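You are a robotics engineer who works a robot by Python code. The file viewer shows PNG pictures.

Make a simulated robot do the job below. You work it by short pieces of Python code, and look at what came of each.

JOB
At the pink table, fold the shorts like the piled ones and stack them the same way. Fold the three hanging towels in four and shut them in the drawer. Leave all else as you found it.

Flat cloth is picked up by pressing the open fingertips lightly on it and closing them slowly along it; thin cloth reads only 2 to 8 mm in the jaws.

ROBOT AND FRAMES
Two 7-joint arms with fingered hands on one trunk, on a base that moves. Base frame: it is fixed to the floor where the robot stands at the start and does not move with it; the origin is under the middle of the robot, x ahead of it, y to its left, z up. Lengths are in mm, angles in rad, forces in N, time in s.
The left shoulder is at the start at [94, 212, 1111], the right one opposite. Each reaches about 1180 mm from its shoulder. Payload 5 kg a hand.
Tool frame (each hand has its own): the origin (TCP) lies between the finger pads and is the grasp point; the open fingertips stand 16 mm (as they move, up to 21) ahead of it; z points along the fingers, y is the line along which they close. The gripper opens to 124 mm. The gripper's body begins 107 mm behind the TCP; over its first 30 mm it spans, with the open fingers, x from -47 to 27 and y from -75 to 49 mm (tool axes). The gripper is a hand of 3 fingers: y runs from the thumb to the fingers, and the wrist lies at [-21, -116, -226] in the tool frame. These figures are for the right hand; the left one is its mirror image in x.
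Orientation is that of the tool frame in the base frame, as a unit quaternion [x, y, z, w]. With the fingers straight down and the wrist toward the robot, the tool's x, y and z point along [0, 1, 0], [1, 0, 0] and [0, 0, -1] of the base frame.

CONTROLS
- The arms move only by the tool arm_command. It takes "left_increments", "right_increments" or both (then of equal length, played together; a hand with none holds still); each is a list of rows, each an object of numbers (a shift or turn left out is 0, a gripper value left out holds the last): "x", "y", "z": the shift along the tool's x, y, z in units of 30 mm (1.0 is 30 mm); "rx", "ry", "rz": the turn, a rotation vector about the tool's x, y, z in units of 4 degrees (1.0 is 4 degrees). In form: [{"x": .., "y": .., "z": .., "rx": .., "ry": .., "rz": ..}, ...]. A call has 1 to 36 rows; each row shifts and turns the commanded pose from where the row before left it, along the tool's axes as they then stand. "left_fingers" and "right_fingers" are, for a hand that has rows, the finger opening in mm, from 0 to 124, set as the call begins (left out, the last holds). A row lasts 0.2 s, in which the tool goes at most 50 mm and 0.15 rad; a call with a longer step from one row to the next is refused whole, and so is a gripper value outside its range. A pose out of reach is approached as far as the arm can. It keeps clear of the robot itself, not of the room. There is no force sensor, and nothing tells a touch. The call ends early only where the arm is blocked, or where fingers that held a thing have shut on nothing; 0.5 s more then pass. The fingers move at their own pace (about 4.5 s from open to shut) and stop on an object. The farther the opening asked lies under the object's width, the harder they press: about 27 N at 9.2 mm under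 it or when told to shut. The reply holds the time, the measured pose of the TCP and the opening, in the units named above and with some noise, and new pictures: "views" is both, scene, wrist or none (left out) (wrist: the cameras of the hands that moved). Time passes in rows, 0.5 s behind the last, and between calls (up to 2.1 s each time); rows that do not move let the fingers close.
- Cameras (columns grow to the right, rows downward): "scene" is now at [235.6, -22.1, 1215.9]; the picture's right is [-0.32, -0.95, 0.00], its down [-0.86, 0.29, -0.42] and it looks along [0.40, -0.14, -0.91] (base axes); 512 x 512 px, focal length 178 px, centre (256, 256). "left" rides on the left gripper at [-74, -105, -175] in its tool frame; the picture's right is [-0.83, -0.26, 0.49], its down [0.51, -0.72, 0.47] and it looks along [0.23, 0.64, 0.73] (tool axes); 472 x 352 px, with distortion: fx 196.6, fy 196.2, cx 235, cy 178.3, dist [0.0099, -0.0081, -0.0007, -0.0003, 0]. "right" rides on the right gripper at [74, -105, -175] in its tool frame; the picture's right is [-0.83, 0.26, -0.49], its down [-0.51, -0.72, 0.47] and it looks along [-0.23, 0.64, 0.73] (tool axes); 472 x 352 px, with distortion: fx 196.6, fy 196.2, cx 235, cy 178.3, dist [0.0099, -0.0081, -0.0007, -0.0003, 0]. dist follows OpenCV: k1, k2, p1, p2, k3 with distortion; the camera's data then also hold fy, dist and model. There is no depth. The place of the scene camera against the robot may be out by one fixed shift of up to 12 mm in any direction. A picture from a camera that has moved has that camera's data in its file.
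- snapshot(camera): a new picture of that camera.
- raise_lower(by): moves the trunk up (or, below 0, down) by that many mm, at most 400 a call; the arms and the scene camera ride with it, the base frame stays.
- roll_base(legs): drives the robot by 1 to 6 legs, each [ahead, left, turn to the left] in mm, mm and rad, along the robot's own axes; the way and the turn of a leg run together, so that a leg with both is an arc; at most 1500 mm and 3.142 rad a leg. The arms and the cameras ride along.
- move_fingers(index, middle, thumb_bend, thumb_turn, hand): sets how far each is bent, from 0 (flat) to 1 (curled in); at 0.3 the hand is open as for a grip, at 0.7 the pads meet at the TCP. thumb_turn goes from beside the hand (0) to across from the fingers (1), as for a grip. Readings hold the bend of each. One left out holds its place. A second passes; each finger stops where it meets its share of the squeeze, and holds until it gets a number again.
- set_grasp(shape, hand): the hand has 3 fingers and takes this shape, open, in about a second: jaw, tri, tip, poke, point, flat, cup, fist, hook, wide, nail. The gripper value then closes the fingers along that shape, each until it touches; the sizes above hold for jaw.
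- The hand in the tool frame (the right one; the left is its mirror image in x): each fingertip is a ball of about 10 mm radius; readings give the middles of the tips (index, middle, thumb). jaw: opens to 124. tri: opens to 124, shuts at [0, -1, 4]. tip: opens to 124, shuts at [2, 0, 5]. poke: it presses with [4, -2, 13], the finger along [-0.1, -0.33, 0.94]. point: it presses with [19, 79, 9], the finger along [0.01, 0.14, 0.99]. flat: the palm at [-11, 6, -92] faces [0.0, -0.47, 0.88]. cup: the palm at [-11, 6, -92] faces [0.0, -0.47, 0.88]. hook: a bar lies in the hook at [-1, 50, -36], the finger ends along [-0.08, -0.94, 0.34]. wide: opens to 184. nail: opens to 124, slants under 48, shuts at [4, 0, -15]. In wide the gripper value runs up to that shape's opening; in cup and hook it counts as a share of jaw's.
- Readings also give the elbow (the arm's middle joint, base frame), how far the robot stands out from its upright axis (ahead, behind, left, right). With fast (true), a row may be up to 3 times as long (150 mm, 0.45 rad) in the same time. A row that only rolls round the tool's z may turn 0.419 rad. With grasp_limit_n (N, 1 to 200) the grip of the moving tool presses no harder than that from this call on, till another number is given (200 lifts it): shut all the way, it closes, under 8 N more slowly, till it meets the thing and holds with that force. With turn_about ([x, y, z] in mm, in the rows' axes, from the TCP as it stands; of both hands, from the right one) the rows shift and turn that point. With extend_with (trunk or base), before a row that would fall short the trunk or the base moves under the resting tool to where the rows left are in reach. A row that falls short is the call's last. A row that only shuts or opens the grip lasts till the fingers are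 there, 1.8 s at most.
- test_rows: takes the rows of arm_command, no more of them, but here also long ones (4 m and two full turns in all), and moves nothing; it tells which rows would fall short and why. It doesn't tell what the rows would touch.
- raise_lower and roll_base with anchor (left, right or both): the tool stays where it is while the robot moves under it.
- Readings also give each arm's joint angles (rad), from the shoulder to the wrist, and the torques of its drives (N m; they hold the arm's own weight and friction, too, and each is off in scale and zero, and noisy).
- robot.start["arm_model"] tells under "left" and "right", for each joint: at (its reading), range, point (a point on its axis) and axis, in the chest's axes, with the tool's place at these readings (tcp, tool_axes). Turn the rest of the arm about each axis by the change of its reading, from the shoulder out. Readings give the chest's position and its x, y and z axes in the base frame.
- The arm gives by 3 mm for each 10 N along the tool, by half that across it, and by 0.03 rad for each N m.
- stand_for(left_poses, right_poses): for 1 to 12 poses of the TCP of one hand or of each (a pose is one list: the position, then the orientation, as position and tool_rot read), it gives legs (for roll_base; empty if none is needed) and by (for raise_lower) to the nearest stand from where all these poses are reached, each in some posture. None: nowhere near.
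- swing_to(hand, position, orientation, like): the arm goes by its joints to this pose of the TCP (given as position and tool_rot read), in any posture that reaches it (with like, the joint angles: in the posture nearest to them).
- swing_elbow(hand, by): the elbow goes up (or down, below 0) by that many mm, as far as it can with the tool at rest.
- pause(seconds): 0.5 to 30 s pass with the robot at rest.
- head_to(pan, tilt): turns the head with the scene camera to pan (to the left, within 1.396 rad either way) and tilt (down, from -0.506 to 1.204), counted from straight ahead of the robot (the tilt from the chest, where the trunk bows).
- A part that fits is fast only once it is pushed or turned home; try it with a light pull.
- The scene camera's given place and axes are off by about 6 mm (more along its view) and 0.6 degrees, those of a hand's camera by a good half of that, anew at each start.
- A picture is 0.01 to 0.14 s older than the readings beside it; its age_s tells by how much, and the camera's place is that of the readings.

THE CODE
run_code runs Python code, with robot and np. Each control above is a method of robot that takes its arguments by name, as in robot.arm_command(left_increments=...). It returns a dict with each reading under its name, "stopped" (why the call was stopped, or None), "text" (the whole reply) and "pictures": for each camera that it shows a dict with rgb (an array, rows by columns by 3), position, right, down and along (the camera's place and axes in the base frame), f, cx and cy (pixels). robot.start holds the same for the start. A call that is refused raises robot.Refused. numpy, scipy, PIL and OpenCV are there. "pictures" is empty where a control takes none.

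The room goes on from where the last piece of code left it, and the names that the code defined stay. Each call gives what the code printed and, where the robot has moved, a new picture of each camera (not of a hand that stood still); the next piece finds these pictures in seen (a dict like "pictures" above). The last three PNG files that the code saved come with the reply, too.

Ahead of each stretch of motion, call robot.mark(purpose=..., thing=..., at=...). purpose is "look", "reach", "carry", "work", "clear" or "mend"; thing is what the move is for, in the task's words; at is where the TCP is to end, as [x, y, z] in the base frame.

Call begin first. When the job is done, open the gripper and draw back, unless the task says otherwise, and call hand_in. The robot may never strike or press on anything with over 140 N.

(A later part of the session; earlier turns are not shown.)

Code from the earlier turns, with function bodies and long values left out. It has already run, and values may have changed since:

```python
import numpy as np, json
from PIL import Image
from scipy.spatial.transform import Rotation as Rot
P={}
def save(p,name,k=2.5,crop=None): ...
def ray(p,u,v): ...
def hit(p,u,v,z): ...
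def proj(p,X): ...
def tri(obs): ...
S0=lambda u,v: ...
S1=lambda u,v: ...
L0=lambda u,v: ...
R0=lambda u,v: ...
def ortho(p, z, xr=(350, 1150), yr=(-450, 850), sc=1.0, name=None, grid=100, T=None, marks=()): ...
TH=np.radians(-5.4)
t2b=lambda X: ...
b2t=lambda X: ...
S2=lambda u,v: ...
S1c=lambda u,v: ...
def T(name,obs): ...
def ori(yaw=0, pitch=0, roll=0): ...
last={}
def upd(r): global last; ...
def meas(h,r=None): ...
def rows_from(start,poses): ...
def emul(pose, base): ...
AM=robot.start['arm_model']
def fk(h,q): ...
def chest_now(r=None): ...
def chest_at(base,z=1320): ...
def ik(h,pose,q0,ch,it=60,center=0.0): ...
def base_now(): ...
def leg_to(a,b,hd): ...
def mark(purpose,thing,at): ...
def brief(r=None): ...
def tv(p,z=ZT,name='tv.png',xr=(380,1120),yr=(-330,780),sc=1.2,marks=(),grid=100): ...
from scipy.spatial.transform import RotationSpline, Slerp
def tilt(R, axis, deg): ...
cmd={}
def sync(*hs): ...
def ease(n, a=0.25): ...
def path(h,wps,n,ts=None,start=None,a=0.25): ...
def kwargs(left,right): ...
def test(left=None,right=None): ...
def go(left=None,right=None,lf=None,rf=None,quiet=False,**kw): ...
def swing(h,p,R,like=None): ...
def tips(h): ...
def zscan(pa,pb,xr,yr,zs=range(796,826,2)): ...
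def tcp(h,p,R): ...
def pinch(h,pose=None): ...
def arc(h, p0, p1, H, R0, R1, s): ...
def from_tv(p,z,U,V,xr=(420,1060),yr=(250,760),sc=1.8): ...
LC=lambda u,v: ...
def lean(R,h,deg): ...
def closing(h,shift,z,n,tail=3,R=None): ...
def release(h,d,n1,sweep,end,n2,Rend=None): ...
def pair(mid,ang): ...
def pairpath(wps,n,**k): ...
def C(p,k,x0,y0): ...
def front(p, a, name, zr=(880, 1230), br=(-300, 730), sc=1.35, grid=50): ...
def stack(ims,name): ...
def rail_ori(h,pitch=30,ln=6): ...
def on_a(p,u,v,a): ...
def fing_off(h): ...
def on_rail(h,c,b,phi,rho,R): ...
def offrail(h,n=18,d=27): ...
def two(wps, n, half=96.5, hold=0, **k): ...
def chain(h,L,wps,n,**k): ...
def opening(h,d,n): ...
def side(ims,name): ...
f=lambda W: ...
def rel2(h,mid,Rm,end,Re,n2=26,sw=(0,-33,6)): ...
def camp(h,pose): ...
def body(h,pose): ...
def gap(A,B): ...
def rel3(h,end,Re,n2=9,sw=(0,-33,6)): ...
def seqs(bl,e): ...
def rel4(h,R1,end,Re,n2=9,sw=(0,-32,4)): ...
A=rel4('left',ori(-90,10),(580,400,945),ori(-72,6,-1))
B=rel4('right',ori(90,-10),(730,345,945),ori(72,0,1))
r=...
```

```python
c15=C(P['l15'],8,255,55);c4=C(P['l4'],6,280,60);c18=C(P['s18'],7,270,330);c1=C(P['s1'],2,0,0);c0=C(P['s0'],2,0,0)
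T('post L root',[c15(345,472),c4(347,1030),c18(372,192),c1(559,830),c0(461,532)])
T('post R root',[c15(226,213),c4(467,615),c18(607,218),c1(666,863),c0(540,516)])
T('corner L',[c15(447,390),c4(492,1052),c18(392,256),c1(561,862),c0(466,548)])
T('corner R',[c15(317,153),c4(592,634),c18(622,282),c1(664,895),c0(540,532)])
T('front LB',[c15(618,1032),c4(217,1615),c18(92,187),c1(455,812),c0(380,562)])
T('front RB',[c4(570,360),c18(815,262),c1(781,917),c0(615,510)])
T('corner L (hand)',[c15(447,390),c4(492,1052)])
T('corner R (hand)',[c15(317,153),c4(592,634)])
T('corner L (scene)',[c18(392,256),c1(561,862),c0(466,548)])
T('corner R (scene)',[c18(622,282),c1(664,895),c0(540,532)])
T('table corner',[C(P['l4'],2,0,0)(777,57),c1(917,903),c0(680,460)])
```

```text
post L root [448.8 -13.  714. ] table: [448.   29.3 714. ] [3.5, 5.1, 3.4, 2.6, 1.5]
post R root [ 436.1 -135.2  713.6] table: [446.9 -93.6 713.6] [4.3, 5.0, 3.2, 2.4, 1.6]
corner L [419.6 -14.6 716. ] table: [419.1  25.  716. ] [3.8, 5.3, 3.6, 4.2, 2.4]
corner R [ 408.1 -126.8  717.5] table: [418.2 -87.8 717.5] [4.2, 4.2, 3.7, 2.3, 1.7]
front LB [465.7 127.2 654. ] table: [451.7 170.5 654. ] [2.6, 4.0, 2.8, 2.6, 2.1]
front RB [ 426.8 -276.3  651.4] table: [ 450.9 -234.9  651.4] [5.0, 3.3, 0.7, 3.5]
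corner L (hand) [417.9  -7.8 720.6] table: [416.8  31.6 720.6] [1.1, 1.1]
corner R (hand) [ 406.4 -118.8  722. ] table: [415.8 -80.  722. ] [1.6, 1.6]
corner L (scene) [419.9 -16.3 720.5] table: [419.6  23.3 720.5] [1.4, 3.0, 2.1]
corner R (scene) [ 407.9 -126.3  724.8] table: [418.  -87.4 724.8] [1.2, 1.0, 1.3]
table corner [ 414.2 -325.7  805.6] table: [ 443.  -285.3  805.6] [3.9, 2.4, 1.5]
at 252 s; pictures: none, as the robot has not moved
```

```python
HB=np.array([413,-30,719.])
def ev(base,h,F,z=1320):
    q=np.array(last[h+'_joint angles']);lim=np.array(AM[h]['range']);o=[]
    for ps in F:
        q,er,pts=ik(h,ps,q,chest_at(base,z),center=0.3)
        m=np.minimum(q-lim[:,0],lim[:,1]-q);o.append(f'{er:.0f}/{m.min():.2f}j{m.argmin()}')
    return ' '.join(o)
RH=ori(0,55,0)
FR=f([((500,100,950),ori(20,20)),(HB+[-40,0,30],RH),(HB,RH),(HB-[150,0,0],RH),(HB-[320,0,0],RH),((300,0,950),ori(0,10)),((580,135,820),ori(0,0)),((600,135,1060),ori(0,15)),((400,-120,1060),ori(0,10)),((380,-120,880),ori(0,5)),((230,-120,695),ori(0,-10)),((230,-30,720),ori(0,-10))])
FL=f([((580,440,820),ori(0,0)),((600,440,1060),ori(0,15)),((580,310,820),ori(0,0)),((400,60,1060),ori(0,10)),((380,60,880),ori(0,5)),((230,60,695),ori(0,-10))])
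for base in [(-110,290,-0.1),(-150,233,0.0),(-200,200,0.0),(-200,200,-0.2),(-250,150,0),(-300,100,0),(-300,200,-0.15),(-350,150,0)]:
    print(base);print('  R',ev(base,'right',FR));print('  L',ev(base,'left',FL))
print(AM['right']['range'])
```

```text
(-110, 290, -0.1)
  R 0/0.25j3 0/0.57j3 0/0.69j3 0/0.57j3 0/0.57j5 107/0.02j3 0/0.65j3 0/0.40j3 0/0.09j3 0/0.22j3 0/0.34j3 0/0.20j3
  L 0/0.54j3 0/0.29j3 0/0.58j5 0/0.04j5 0/0.06j5 0/0.35j5
(-150, 233, 0.0)
  R 0/0.28j3 0/0.57j3 0/0.69j3 0/0.56j3 0/0.54j3 96/0.02j3 0/0.67j5 0/0.46j3 0/0.07j3 0/0.20j3 0/0.31j3 0/0.20j3
  L 0/0.69j3 0/0.44j3 0/0.69j5 0/0.08j5 0/0.17j5 0/0.37j5
(-200, 200, 0.0)
  R 0/0.40j3 0/0.62j3 0/0.75j3 0/0.58j3 0/0.52j3 36/0.02j3 0/0.70j5 0/0.56j5 0/0.15j3 0/0.27j3 0/0.36j3 0/0.27j3
  L 0/0.84j3 0/0.58j3 0/0.77j5 0/0.15j5 0/0.26j5 0/0.38j5
(-200, 200, -0.2)
  R 0/0.51j3 0/0.67j3 0/0.81j3 0/0.62j3 0/0.52j3 0/0.05j3 0/0.68j1 0/0.62j5 0/0.25j3 0/0.36j3 0/0.42j3 0/0.34j3
  L 0/0.73j3 0/0.48j3 0/0.73j3 0/0.09j5 0/0.21j5 0/0.35j5
(-250, 150, 0)
  R 0/0.54j3 0/0.68j3 0/0.82j3 0/0.62j3 0/0.52j3 0/0.07j3 0/0.74j5 0/0.59j5 0/0.24j3 0/0.36j3 0/0.41j3 0/0.35j3
  L 0/1.01j3 0/0.74j3 0/0.86j5 0/0.25j5 0/0.36j5 0/0.43j5
(-300, 100, 0)
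  R 0/0.70j3 0/0.77j3 0/0.89j1 0/0.69j3 0/0.55j3 0/0.20j3 0/0.62j1 0/0.65j5 0/0.35j3 0/0.46j3 0/0.49j3 0/0.46j3
  L 0/1.11j5 0/0.93j3 0/0.95j5 0/0.35j5 0/0.47j5 0/0.51j5
(-300, 200, -0.15)
  R 0/0.75j3 0/0.82j3 0/0.90j6 0/0.72j3 0/0.56j3 0/0.25j3 0/0.60j1 0/0.71j1 0/0.47j3 0/0.58j3 0/0.59j3 0/0.52j3
  L 0/1.05j5 0/0.79j3 0/0.87j5 0/0.25j5 0/0.38j5 0/0.43j5
(-350, 150, 0)
  R 0/0.82j3 0/0.86j3 0/0.92j1 0/0.74j3 0/0.56j3 0/0.29j3 0/0.63j1 0/0.74j1 0/0.49j3 0/0.60j3 0/0.61j3 0/0.55j3
  L 0/1.03j1 0/0.96j5 0/0.85j1 0/0.39j5 0/0.52j5 0/0.53j5
[[-1.15192, 2.96706], [-0.40143, 2.56563], [-2.56563, 2.56563], [0.03491, 2.51327], [-2.86234, 2.86234], [-2.00713, 2.00713], [-3.00197, 3.00197]]
at 252 s; pictures: none, as the robot has not moved
```

```python
ims=[]
for k in ['l15','l18','l14','l4']:
    tv(P[k],0,'fl_'+k+'.png',(-1400,600),(-1200,1000),0.25,grid=200)
    ims.append(Image.open('fl_'+k+'.png'))
W=Image.new('RGB',(ims[0].width*2,ims[0].height*2))
for i,im in enumerate(ims): W.paste(im,((i%2)*im.width,(i//2)*im.height))
W.save('fl.png')
print(last['stands out'])
```

```text
[700.0, 260.0, 680.0, 590.0]
at 252 s; pictures: fl_l14.png, fl_l4.png, fl.png
```

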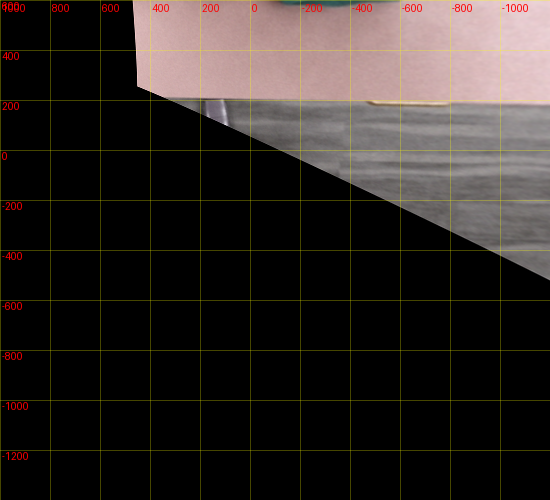

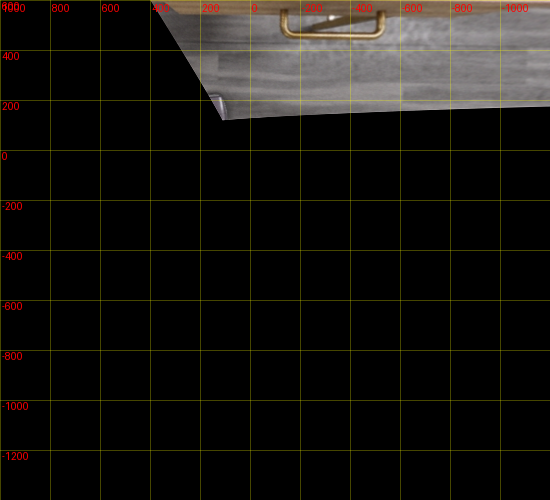

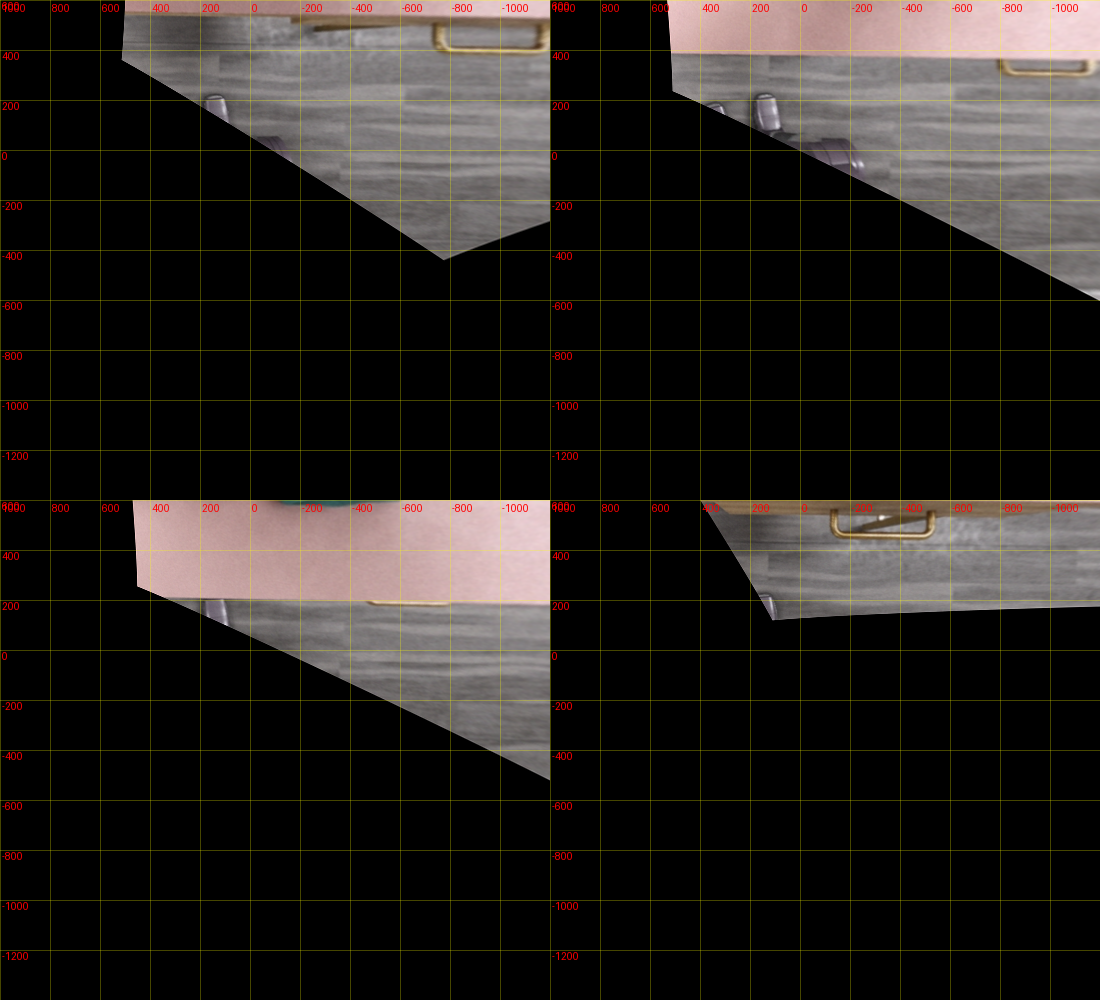

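```python
p=P['l18']
for uv in [(825,8),(880,40),(940,72)]: print(b2t(hit(p,uv[0]/2,uv[1]/2,0)).round())
def camat(h,pose,like):
    d=dict(like);pb=t2b(pose[0]);Rb=Rot.from_euler('z',TH)*pose[1]
    ph,Rh=meas(h);Rhb=Rot.from_euler('z',TH)*Rh;D=Rb*Rhb.inv()
    d['position']=pb+D.apply(np.array(like['position'])-t2b(ph))
    for k in('right','down','along'): d[k]=D.apply(like[k])
    return d
print(TH)
q=camat('left',(np.array([602.6,639.6,824.5]),ori(-90,3.5)),P['l18'])
for uv in [(600,25),(720,45),(850,72),(940,88)]: print('t244',b2t(hit(q,uv[0]/2,uv[1]/2,0)).round())
print('toe',b2t(hit(q,730/2,305/2,20)).round(),'table corner',b2t(hit(q,898/2,460/2,805)).round())
q=camat('left',(np.array([596,659.9,862.6]),ori(-90,3.5)),P['l18'])
for uv in [(290,12),(350,28),(400,42),(465,58),(466,28)]: print('t240',b2t(hit(q,*uv,0)).round())
save(P['l18'],'a.png',4,(330,0,472,352))
```

```text
[ -564. -1926.     0.]
[ -553. -1466.     0.]
[ -555. -1119.     0.]
-0.0942477796076938
t244 [ -567. -2025.     0.]
t244 [ -614. -1024.     0.]
t244 [-626. -426.    0.]
t244 [-646. -168.   -0.]
toe [140. 123.  20.] table corner [455. 721. 805.]
t240 [ -587. -2342.     0.]
t240 [ -588. -1094.     0.]
t240 [-586. -541.    0.]
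t240 [-602. -113.    0.]
t240 [-800. -311.    0.]
at 252 s; pictures: a.png
```

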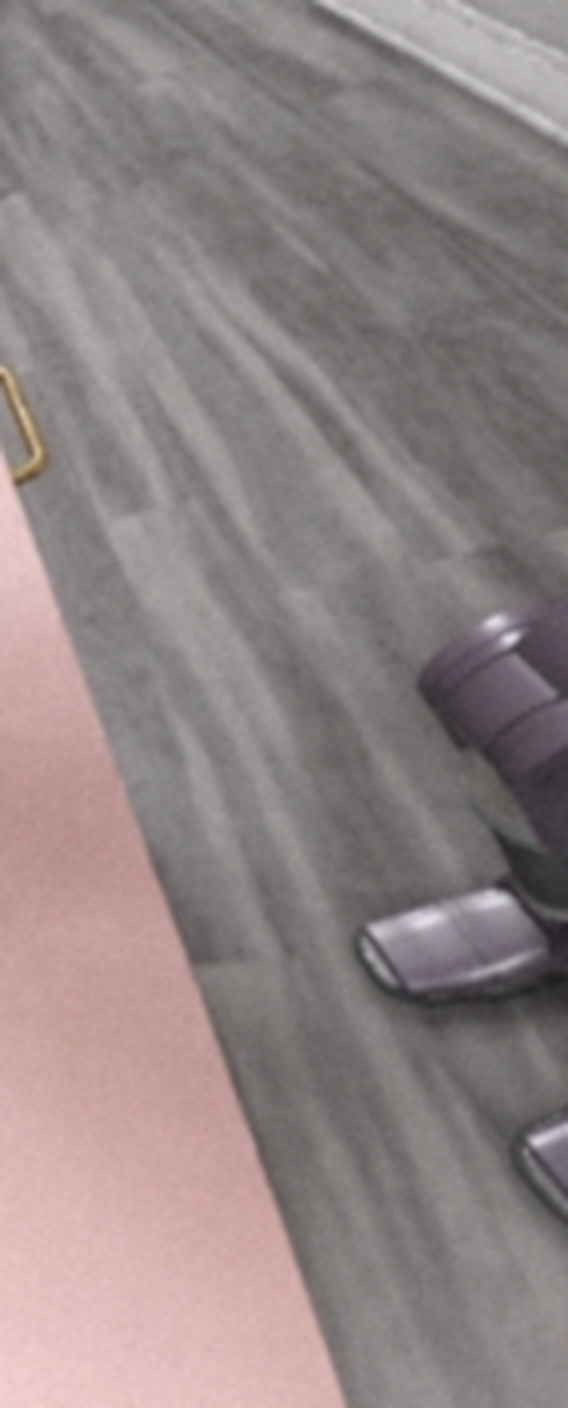

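```python
mark('look','drawer',meas('right')[0])
r=upd(robot.head_to(pan=-1.39,tilt=0.95))
P['s19']=r['pictures']['scene'];save(P['s19'],'s.png',2)
tv(P['s19'],0,'fl.png',(-900,700),(-1200,800),0.45,grid=100)
```

```text
at 254 s; pictures: scene, s.png, fl.png
```

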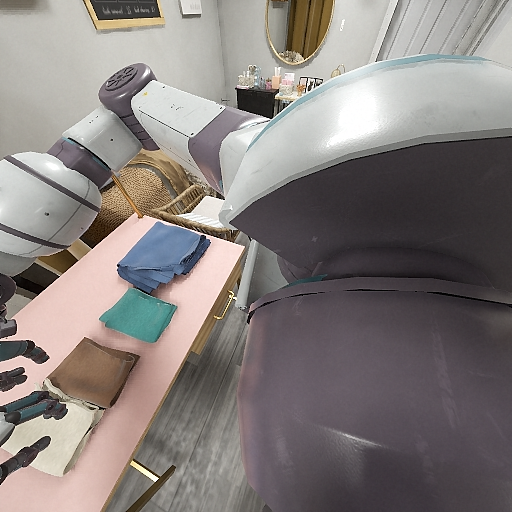

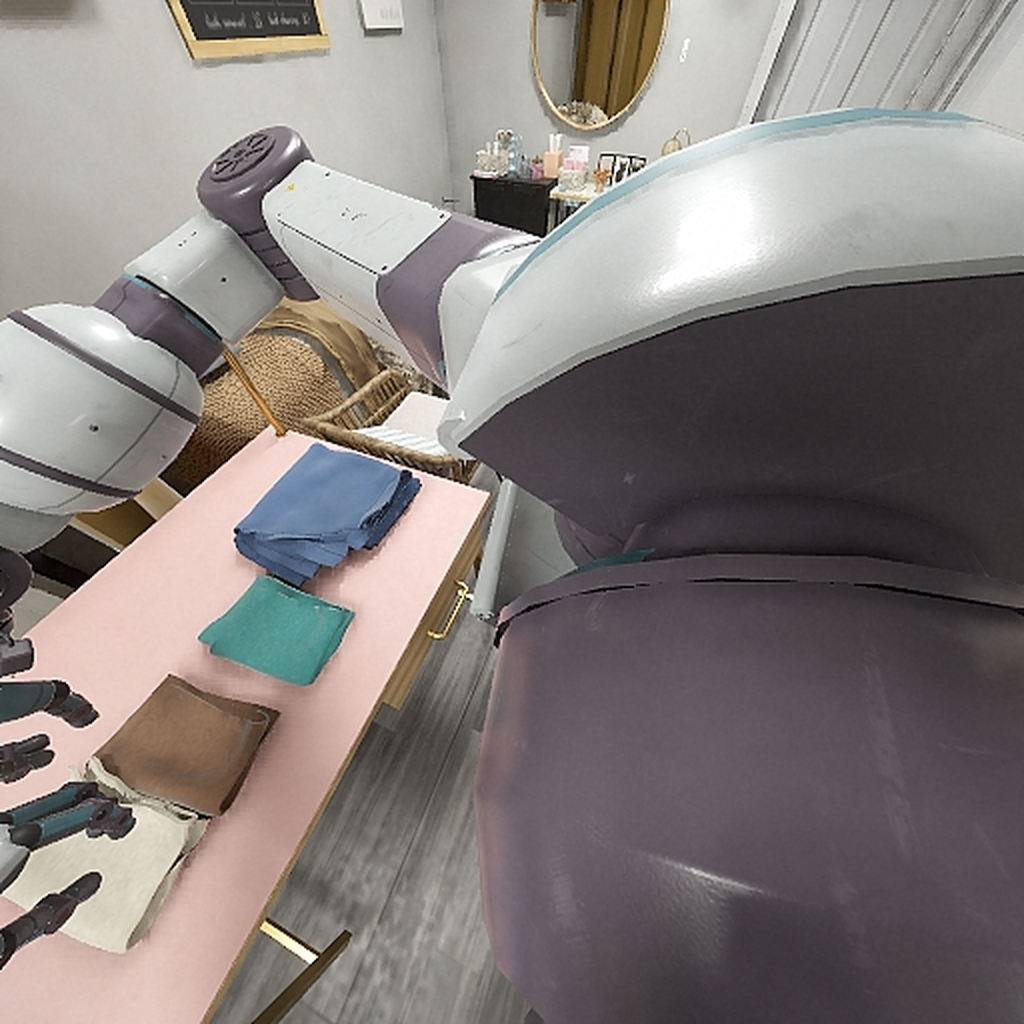

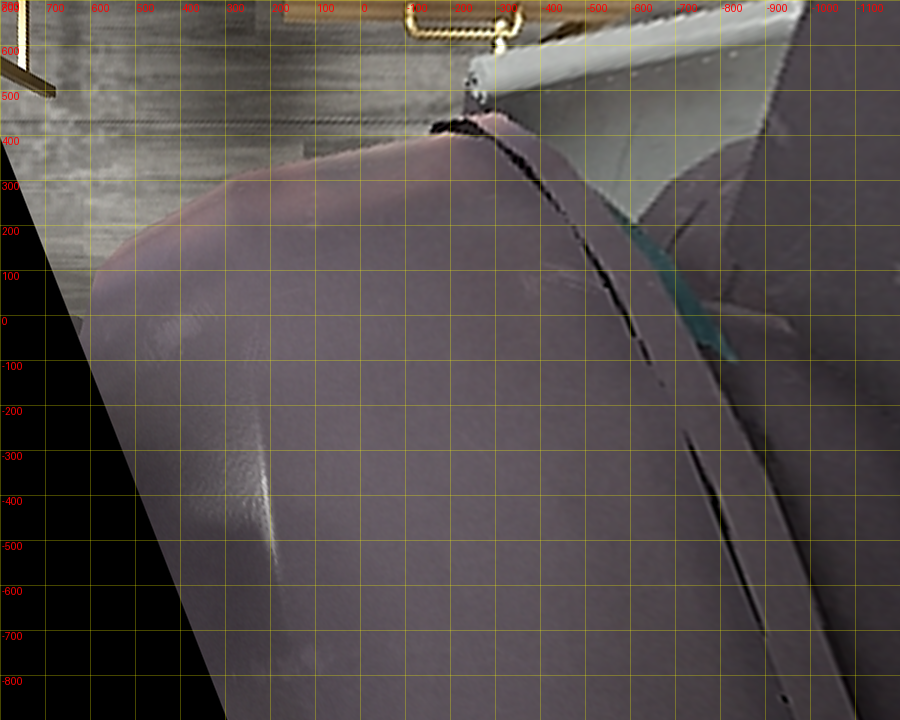

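```python
def ev2(base,h,F,z=1320):
    q=np.array(last[h+'_joint angles']);lim=np.array(AM[h]['range']);o=[];el=[]
    for ps in F:
        q,er,pts=ik(h,ps,q,chest_at(base,z),center=0.3)
        m=np.minimum(q-lim[:,0],lim[:,1]-q);o.append(f'{er:.0f}/{m.min():.2f}j{m.argmin()}');el.append(pts[3])
    el=np.array(el)
    return ' '.join(o)+f'  elbow min a {el[el[:,0].argmin()].round()}'
RH=ori(0,50,0)
FR=f([((500,100,950),ori(20,20)),(HB+[-40,0,30],RH),(HB,RH),(HB-[150,0,0],RH),(HB-[320,0,0],RH),((580,135,820),ori(0,0)),((600,135,1060),ori(0,15)),((400,-120,1060),ori(0,10)),((380,-120,880),ori(0,5)),((230,-120,695),ori(0,-10)),((230,-30,720),ori(0,-10))])
FL=f([((580,440,820),ori(0,0)),((600,440,1060),ori(0,15)),((580,310,820),ori(0,0)),((400,60,1060),ori(0,10)),((380,60,880),ori(0,5)),((230,60,695),ori(0,-10))])
FR2=f([((580,440,820),ori(0,0)),((600,440,1060),ori(0,15)),((580,310,820),ori(0,0)),((400,60,1060),ori(0,10)),((380,60,880),ori(0,5)),((230,60,695),ori(0,-10))])
for base in [(-60,400,-0.4),(-60,450,-0.6),(-60,500,-0.8),(-100,400,-0.5),(-120,350,-0.4),(-20,520,-0.9),(-100,450,-0.7)]:
    print(base);print('  R',ev2(base,'right',FR));print('  L',ev2(base,'left',FL));print('  R2',ev2(base,'right',FR2))
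```

```text
(-60, 400, -0.4)
  R 0/0.35j3 0/0.63j3 0/0.75j3 0/0.62j3 0/0.54j0 0/0.70j3 0/0.44j3 0/0.29j3 0/0.40j3 0/0.50j3 0/0.33j3  elbow min a [-480.   86. 1043.]
  L 0/0.33j3 0/0.07j3 0/0.39j5 6/0.02j5 4/0.02j5 0/0.19j5  elbow min a [135. 514. 842.]
  R2 0/0.47j1 0/0.41j5 0/0.66j5 0/0.05j3 0/0.18j3 0/0.29j3  elbow min a [-202. -201. 1044.]
(-60, 450, -0.6)
  R 0/0.51j3 0/0.76j3 0/0.88j3 0/0.72j3 0/0.67j3 0/0.74j1 0/0.59j3 0/0.48j3 0/0.59j3 0/0.66j3 0/0.47j3  elbow min a [-481.   15. 1067.]
  L 0/0.28j3 4/0.02j3 0/0.35j5 0/0.02j5 2/0.02j5 0/0.12j5  elbow min a [231. 511. 859.]
  R2 0/0.38j1 0/0.39j1 0/0.58j1 0/0.20j3 0/0.32j3 0/0.41j3  elbow min a [-251. -118. 1018.]
(-60, 500, -0.8)
  R 0/0.69j3 0/0.92j3 0/1.03j1 0/0.86j3 0/0.78j3 0/0.61j1 0/0.70j1 0/0.70j3 0/0.80j3 0/0.86j3 0/0.64j3  elbow min a [-480.   37. 1062.]
  L 0/0.24j3 23/0.02j3 0/0.33j5 0/0.02j5 1/0.02j5 0/0.09j5  elbow min a [303. 495. 881.]
  R2 0/0.28j1 0/0.29j1 0/0.45j1 0/0.38j3 0/0.49j3 0/0.55j3  elbow min a [-278.  -33.  996.]
(-100, 400, -0.5)
  R 0/0.50j3 0/0.71j3 0/0.84j3 0/0.67j3 0/0.60j3 0/0.74j1 0/0.61j3 0/0.42j3 0/0.52j3 0/0.60j3 0/0.43j3  elbow min a [-510.   42. 1023.]
  L 0/0.37j3 0/0.11j3 0/0.46j5 0/0.02j5 3/0.02j5 0/0.18j5  elbow min a [156. 515. 848.]
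  R2 0/0.34j1 0/0.36j1 0/0.55j1 0/0.19j3 0/0.31j3 0/0.38j3  elbow min a [-229. -173. 1003.]
(-120, 350, -0.4)
  R 0/0.45j3 0/0.65j3 0/0.78j3 0/0.61j3 0/0.54j3 0/0.74j1 0/0.60j3 0/0.33j3 0/0.44j3 0/0.51j3 0/0.37j3  elbow min a [-517.   41. 1012.]
  L 0/0.44j3 0/0.18j3 0/0.52j3 0/0.02j5 1/0.02j5 0/0.23j5  elbow min a [ 85. 508. 840.]
  R2 0/0.32j1 0/0.35j1 0/0.54j1 0/0.15j3 0/0.27j3 0/0.35j3  elbow min a [-200. -221.  991.]
(-20, 520, -0.9)
  R 0/0.68j3 0/0.95j3 0/1.03j1 0/0.90j3 0/0.83j3 0/0.60j1 0/0.68j1 0/0.73j3 0/0.83j3 0/0.90j3 0/0.67j3  elbow min a [-467.   83. 1059.]
  L 0/0.16j3 75/0.02j3 0/0.25j5 15/0.02j5 1/0.02j5 0/0.05j5  elbow min a [350. 476. 886.]
  R2 0/0.28j1 0/0.28j1 0/0.45j1 0/0.38j3 0/0.49j3 0/0.56j3  elbow min a [-283.    9.  996.]
(-100, 450, -0.7)
  R 0/0.66j3 0/0.85j3 0/0.96j1 0/0.79j3 0/0.68j3 0/0.59j1 0/0.69j1 0/0.62j3 0/0.72j3 0/0.77j3 0/0.58j3  elbow min a [-505.    4. 1040.]
  L 0/0.32j3 0/0.06j3 0/0.43j5 0/0.02j5 3/0.02j5 0/0.13j5  elbow min a [243. 510. 869.]
  R2 0/0.23j1 0/0.26j1 0/0.42j1 0/0.35j3 0/0.46j3 0/0.51j3  elbow min a [-265.  -94.  987.]
at 254 s; pictures: none, as the robot has not moved
```

```python
for h in('left','right'):
    q,er,pts=ik(h,meas(h),np.array(last[h+'_joint angles']),chest_now(),it=200,center=0.3)
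    print(h,b2t(last[h+'_elbow']).round(),pts[3].round(),pts[1].round(),pts[5].round(),q.round(2),last[h+'_joint angles'])
def follow(base,h,F,center=0.0,n=8,z=1320):
    q=np.array(last[h+'_joint angles']);lim=np.array(AM[h]['range']);out=[]
    c0=base_now();p0,R0=meas(h);D=Rot.from_euler('z',base[2]-c0[2])
    prev=(D.apply(p0-[c0[0],c0[1],0])+[base[0],base[1],0],D*R0)
    for ps in F:
        sl=Slerp([0,1],Rot.concatenate([prev[1],ps[1]]))
        for i in range(1,n+1):
            q,er,pts=ik(h,(prev[0]+(ps[0]-prev[0])*i/n,sl(i/n)),q,chest_at(base,z),it=10,center=center)
        m=np.minimum(q-lim[:,0],lim[:,1]-q);out.append(f'{er:.0f}/{m.min():.2f}j{m.argmin()}{pts[3].round().astype(int).tolist()}');prev=ps
    return ' '.join(out)
for RH in (ori(0,50,0),ori(0,40,0)):
  FR=f([(HB+[-40,0,60],RH),(HB,RH),(HB-[200,0,0],RH),(HB-[260,0,0],RH),(HB-[320,0,0],RH)])
  for base in [(-60,380,-0.15),(-100,360,-0.15),(-100,330,0.0),(-60,360,0.1),(-100,400,-0.4),(-150,300,0)]:
    print(base)
    for c in(0.0,0.3): print('  ',c,follow(base,'right',FR,c))
```

```text
left [ 314.  878. 1300.] [ 252.  852. 1101.] [  96.  451. 1313.] [ 560.  539. 1157.] [ 1.1   0.92 -0.98  2.16  1.45 -1.04 -0.45] [1.915, 0.977, -1.95, 2.161, 1.681, -0.545, -0.443]
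right [ 606. -179. 1312.] [ 552. -181. 1108.] [ 176.   35. 1313.] [ 717.  225. 1170.] [ 1.31  0.7  -1.12  1.91  1.17 -1.1   0.  ] [1.944, 0.726, -1.922, 1.909, 1.372, -0.611, 0.199]
(-60, 380, -0.15)
   0.0 0/0.49j3[-70, -291, 1152] 0/0.57j6[-49, -268, 1097] 0/0.51j6[-109, -284, 1145] 0/0.50j6[-122, -284, 1151] 0/0.45j5[-135, -282, 1153]
   0.3 0/0.49j3[-291, 76, 914] 0/0.67j3[-250, 36, 900] 0/0.57j3[-394, 70, 1003] 0/0.48j0[-426, 65, 1045] 0/0.38j0[-450, 72, 1081]
(-100, 360, -0.15)
   0.0 0/0.50j3[-101, -300, 1123] 0/0.63j6[-78, -274, 1071] 0/0.55j3[-146, -297, 1127] 0/0.55j3[-161, -299, 1137] 0/0.54j6[-174, -299, 1142]
   0.3 0/0.50j3[-305, 22, 907] 0/0.69j3[-258, 16, 885] 0/0.55j3[-414, 50, 981] 0/0.53j0[-449, 38, 1025] 0/0.42j0[-477, 33, 1067]
(-100, 330, 0.0)
   0.0 0/0.45j3[3, -334, 1153] 0/0.62j6[24, -311, 1105] 0/0.47j5[-35, -325, 1124] 0/0.38j5[-51, -324, 1121] 0/0.28j5[-67, -321, 1115]
   0.3 0/0.45j3[-165, -284, 1075] 0/0.64j3[-111, -274, 1040] 0/0.53j3[-135, -314, 1118] 0/0.53j3[-138, -317, 1127] 0/0.49j5[-151, -316, 1131]
(-60, 360, 0.1)
   0.0 0/0.44j3[95, -307, 1196] 0/0.51j6[115, -287, 1147] 0/0.24j5[69, -290, 1134] 0/0.14j5[54, -286, 1121] 0/0.04j5[36, -279, 1104]
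   0.3 0/0.44j3[22, -309, 1180] 0/0.57j6[-7, -283, 1111] 0/0.50j5[-41, -295, 1146] 0/0.40j5[-54, -292, 1145] 0/0.31j5[-74, -288, 1141]
(-100, 400, -0.4)
   0.0 0/0.61j3[-296, -102, 961] 0/0.44j6[-238, -110, 947] 0/0.35j6[-360, -156, 1057] 0/0.33j6[-380, -167, 1093] 0/0.31j6[-393, -177, 1127]
   0.3 0/0.61j3[-309, -13, 911] 0/0.80j3[-260, 4, 885] 0/0.61j3[-427, 35, 962] 0/0.59j3[-467, 34, 1000] 0/0.59j3[-500, 36, 1038]
(-150, 300, 0)
   0.0 0/0.48j3[-32, -350, 1122] 0/0.67j3[-11, -323, 1077] 0/0.51j3[-78, -346, 1103] 0/0.47j5[-95, -347, 1105] 0/0.38j5[-112, -346, 1103]
   0.3 0/0.48j3[-250, -231, 986] 0/0.67j3[-168, -256, 983] 0/0.51j3[-193, -326, 1085] 0/0.50j3[-190, -335, 1102] 0/0.51j3[-200, -337, 1111]
(-60, 380, -0.15)
   0.0 0/0.40j3[-59, -302, 1184] 0/0.58j3[-33, -283, 1130] 0/0.46j3[-94, -298, 1178] 0/0.46j3[-106, -298, 1185] 0/0.49j3[-117, -296, 1186]
   0.3 0/0.40j3[-260, -162, 1034] 0/0.58j3[-247, -55, 938] 0/0.46j3[-402, 42, 1022] 0/0.44j0[-435, 60, 1060] 0/0.35j0[-460, 84, 1094]
(-100, 360, -0.15)
   0.0 0/0.42j3[-84, -313, 1156] 0/0.60j3[-58, -292, 1104] 0/0.45j3[-128, -312, 1159] 0/0.44j3[-142, -314, 1169] 0/0.45j3[-154, -313, 1174]
   0.3 0/0.42j3[-269, -172, 1001] 0/0.60j3[-250, -80, 922] 0/0.45j3[-420, 14, 999] 0/0.44j3[-457, 31, 1037] 0/0.39j0[-486, 48, 1076]
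(-100, 330, 0.0)
   0.0 0/0.36j3[10, -343, 1184] 0/0.55j3[35, -323, 1136] 0/0.42j3[-22, -337, 1156] 0/0.42j3[-36, -337, 1153] 0/0.40j5[-49, -334, 1146]
   0.3 0/0.36j3[-120, -317, 1119] 0/0.55j3[-222, -166, 966] 0/0.42j3[-410, 44, 1007] 0/0.42j3[-444, 40, 1054] 0/0.31j0[-470, 35, 1101]
(-60, 360, 0.1)
   0.0 0/0.35j3[92, -314, 1231] 0/0.52j3[119, -297, 1181] 0/0.38j5[79, -301, 1169] 0/0.27j5[68, -298, 1154] 0/0.16j5[54, -292, 1135]
   0.3 0/0.35j3[48, -318, 1219] 0/0.52j3[7, -297, 1143] 0/0.46j3[-15, -308, 1179] 0/0.47j3[-24, -306, 1175] 0/0.41j5[-44, -302, 1169]
(-100, 400, -0.4)
   0.0 0/0.53j3[-242, -201, 1045] 0/0.72j3[-213, -164, 990] 0/0.52j3[-335, -196, 1094] 0/0.49j3[-349, -208, 1133] 0/0.48j6[-357, -218, 1167]
   0.3 0/0.53j3[-294, -97, 957] 0/0.72j3[-252, -63, 918] 0/0.52j3[-429, -6, 984] 0/0.49j3[-471, 11, 1017] 0/0.49j3[-508, 29, 1053]
(-150, 300, 0)
   0.0 0/0.40j3[-19, -360, 1153] 0/0.58j3[5, -336, 1108] 0/0.41j3[-61, -358, 1134] 0/0.40j3[-77, -360, 1135] 0/0.40j3[-93, -359, 1132]
   0.3 0/0.40j3[-193, -296, 1038] 0/0.58j3[-245, -135, 914] 0/0.41j3[-430, -5, 980] 0/0.40j3[-470, 9, 1021] 0/0.39j0[-502, 7, 1068]
at 254 s; pictures: none, as the robot has not moved
```

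```python
mark('reach','drawer',(540,250,945))
upd(robot.head_to(pan=-0.25,tilt=0.75))
leg=leg_to(-100,360,-0.15);print(leg)
r=upd(robot.roll_base(legs=[leg]));sync()
print(r['stopped'],base_now(),cmd['left'][0].round(),cmd['right'][0].round(),r['stands out'])
P['s20']=r['pictures']['scene'];save(P['s20'],'s.png',2)
save(P['s20'],'s2.png',6,(220,210,380,350))
```

```text
[-186.2922183295444, 131.75345991958383, -0.3432477796076938]
None [-103.05  363.31   -0.14] [418. 357. 945.] [540. 255. 945.] [700.0, 260.0, 680.0, 590.0]
at 258 s; pictures: scene, right, left, s.png, s2.png
```

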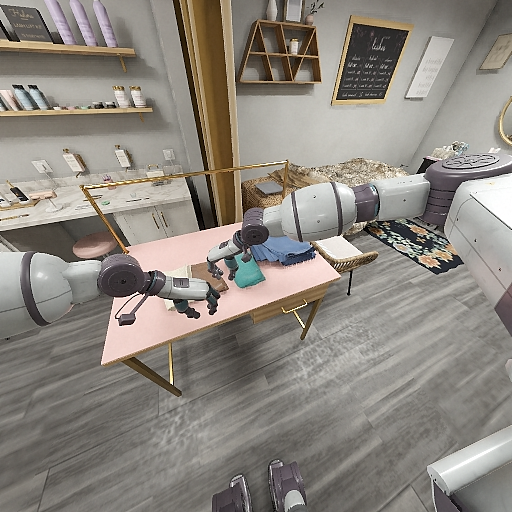

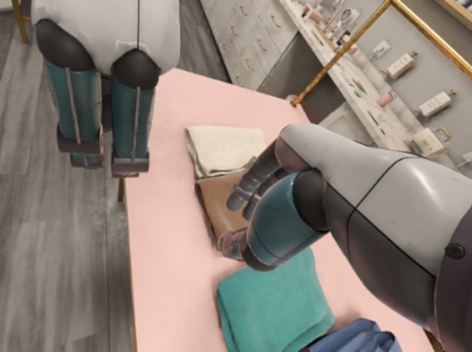

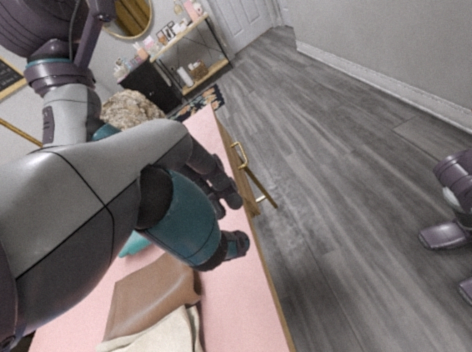

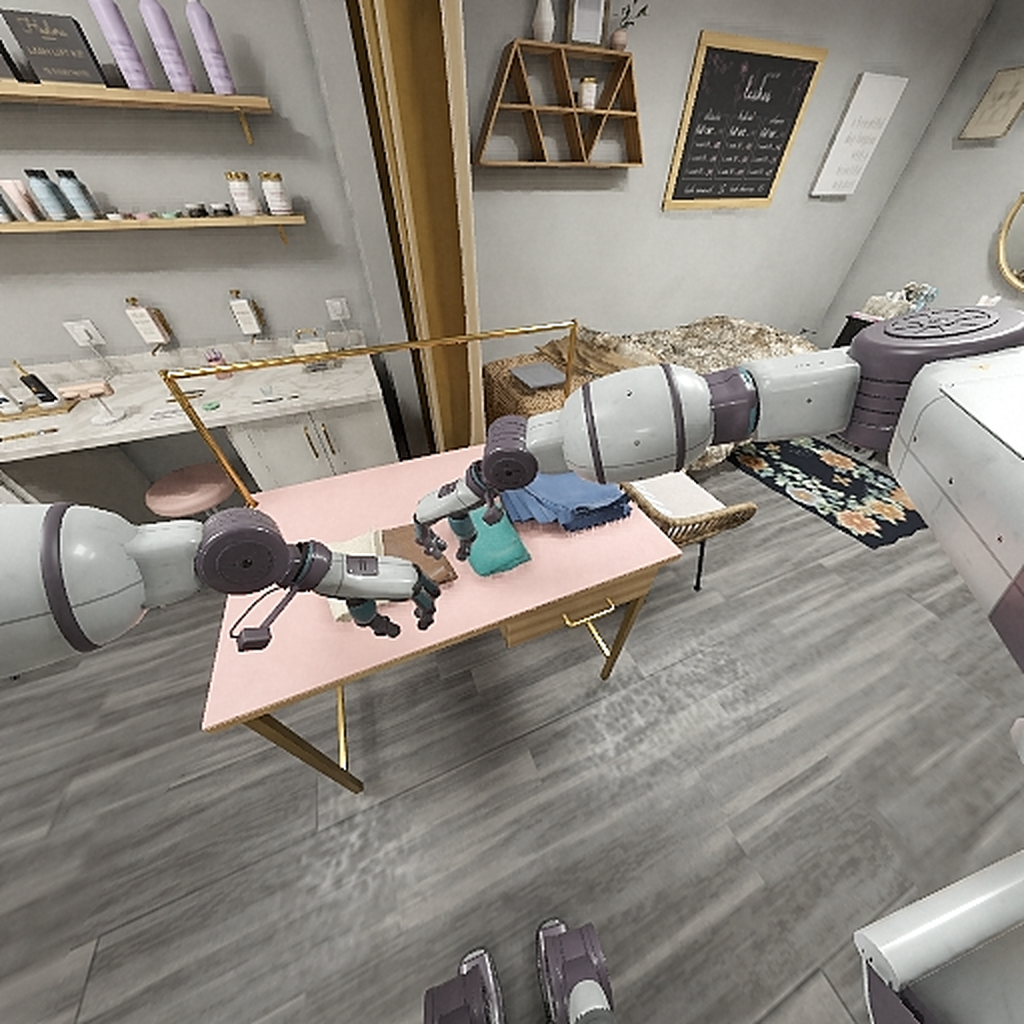

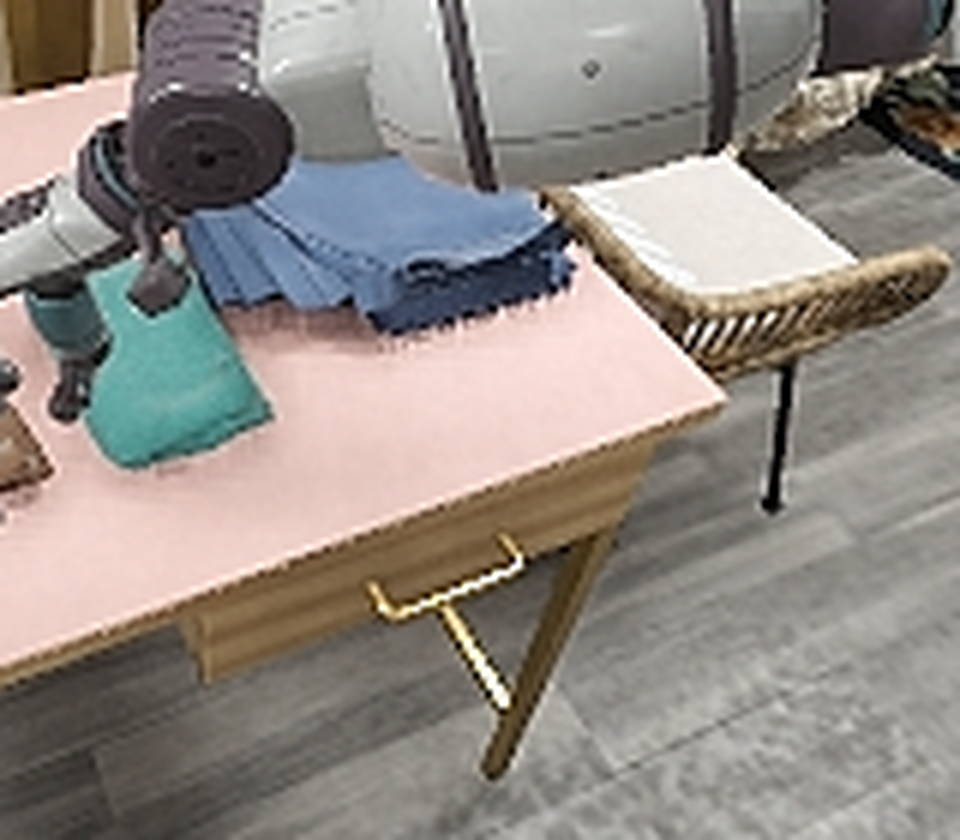

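```python
P['l20']=seen['left'];P['r20']=seen['right']
RH=ori(0,50,0);zt=RH.apply([0,0,1.])
B=path('right',[((440,80,905),ori(25,22,0)),((360,-22,805),ori(3,46,0)),(HB-55*zt,RH)],22,ts=[0,0.45,0.82,1],a=0.2)
A=path('left',[((500,405,925),ori(-45,5,0)),((570,437,885),ori(0,3.5,0))],22,a=0.2)
print(gap(A,B).round())
if test(A,B):
    mark('reach','drawer',HB-55*zt)
    r=go(A,B,lf=48,rf=36,views='both')
    P['l21']=r['pictures']['left'];P['r21']=r['pictures']['right'];P['s21']=r['pictures']['scene']
    print(b2t(r['right_elbow']).round())
    save(r['pictures']['right'],'r.png',2.5);save(P['s21'],'s2.png',6,(220,230,380,370));save(r['pictures']['left'],'l.png',2)
```

```text
[139. 138. 139. 139. 149. 169. 194. 223. 252. 281. 313. 347. 382. 416. 445. 454. 458. 461. 463. 464. 464. 464.]
left_increments 22 max step 11.0 max turn 0.089
right_increments 22 max step 29.2 max turn 0.101
every row is in reach
left at [570.1 436.9 885.8] err [ 0.1 -0.1  0.8] rot err [-0.1 -0.2  0. ] w 46.2 tips [[-9.0, 33.2, 4.9], [16.2, 33.8, 4.9], [-0.1, -35.3, 3.6]] tq [29.8, 5.35, 15.99, 4.04]
right at [370.3 -30.3 754.7] err [-0.6 -0.3  0.3] rot err [ 0.1  0.1 -0.2] w 35.0 tips [[8.9, 27.6, 4.4], [-15.1, 28.1, 4.3], [0.2, -29.0, 4.0]] tq [12.48, 24.77, 8.63, 8.26]
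[ -79. -294. 1122.]
at 263 s; pictures: scene, right, left, r.png, s2.png, l.png
```

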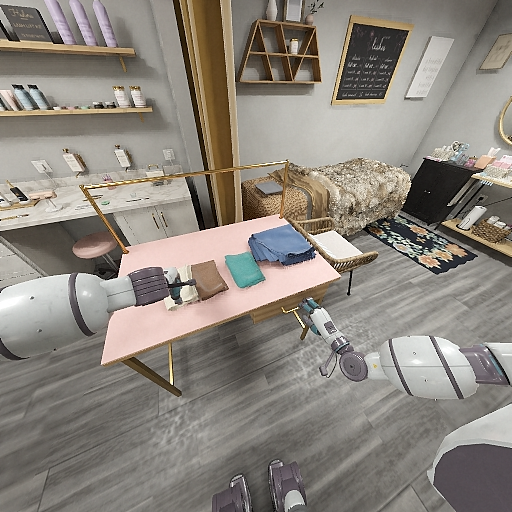

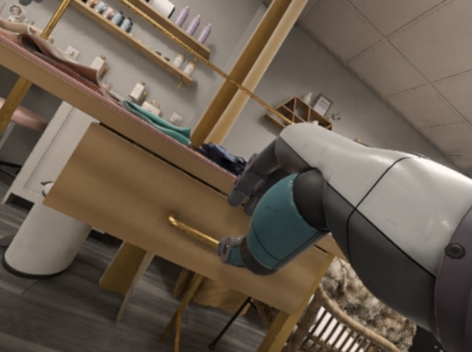

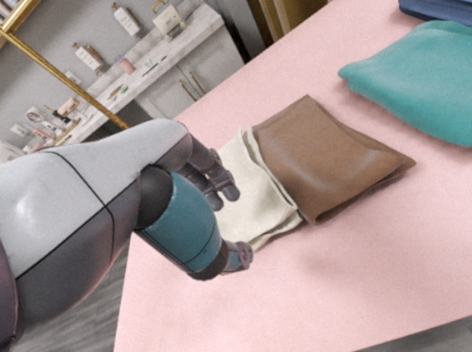

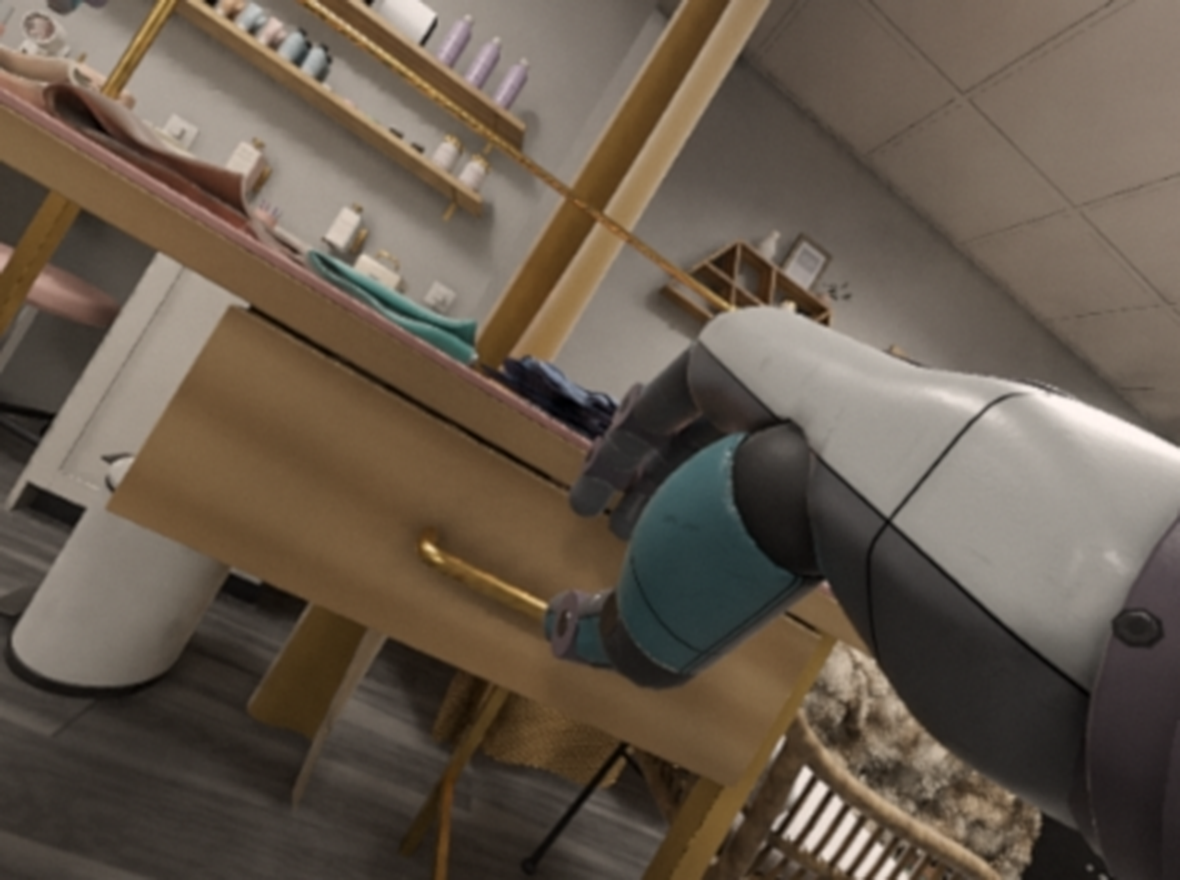

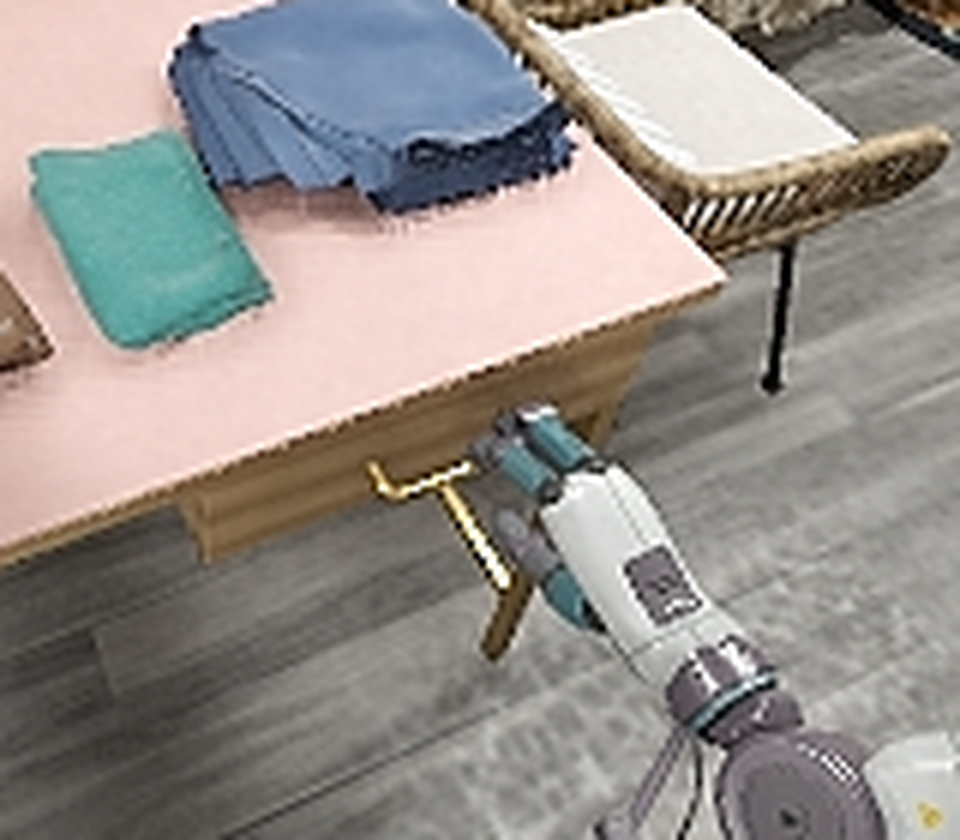

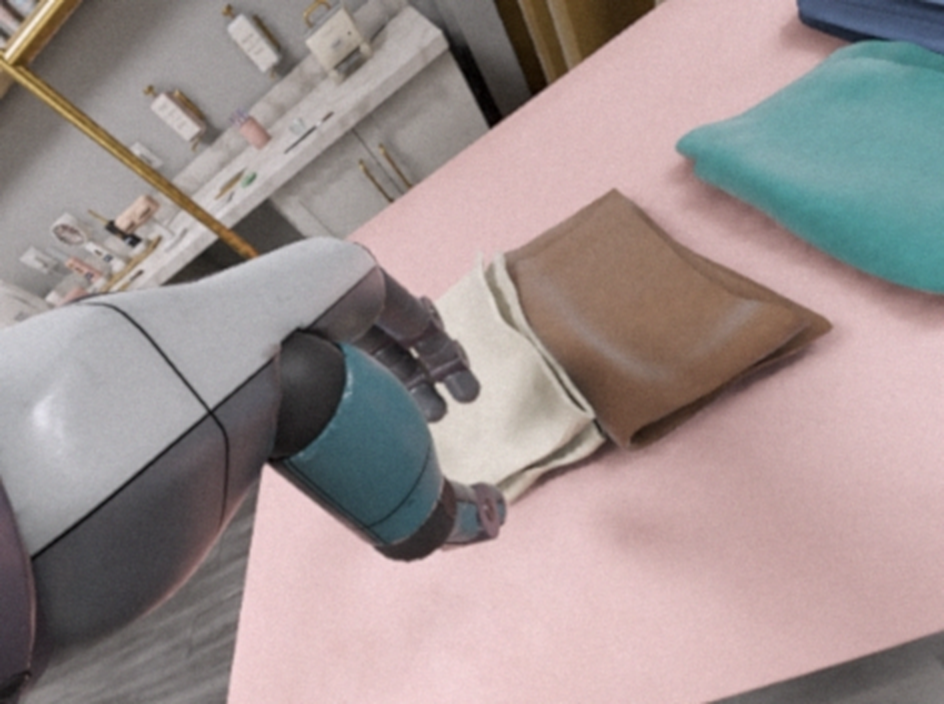

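```python
p=P['r21'];print(b2t(p['position']).round())
front(p,413,'f1.png',(640,830),(-260,200),2.2,20)
front(p,450,'f2.png',(640,830),(-260,200),2.2,20)
cr=C(p,2.5,0,0);cs=C(P['s21'],6,220,230)
T('corner L',[cr(431,552),c15(447,390),c4(492,1052)])
T('root L',[cr(430,535),c15(345,472),c4(347,1030)])
T('LB',[cr(107,510),c15(618,1032),c4(217,1615)])
T('corner L now',[cr(431,552),cs(395,492)])
```

```text
[170.  44. 787.]
corner L [417.2 -13.9 709.5] table: [416.7  25.4 709.5] [2.5, 4.2, 3.7]
root L [447.3 -13.1 707.9] table: [446.5  29.1 707.9] [2.8, 4.4, 4.7]
LB [465.5 127.2 644.6] table: [451.5 170.4 644.6] [3.7, 2.8, 5.5]
corner L now [428.6 -19.  704.2] table: [428.5  21.4 704.2] [2.9, 2.9]
at 263 s; pictures: f1.png, f2.png
```

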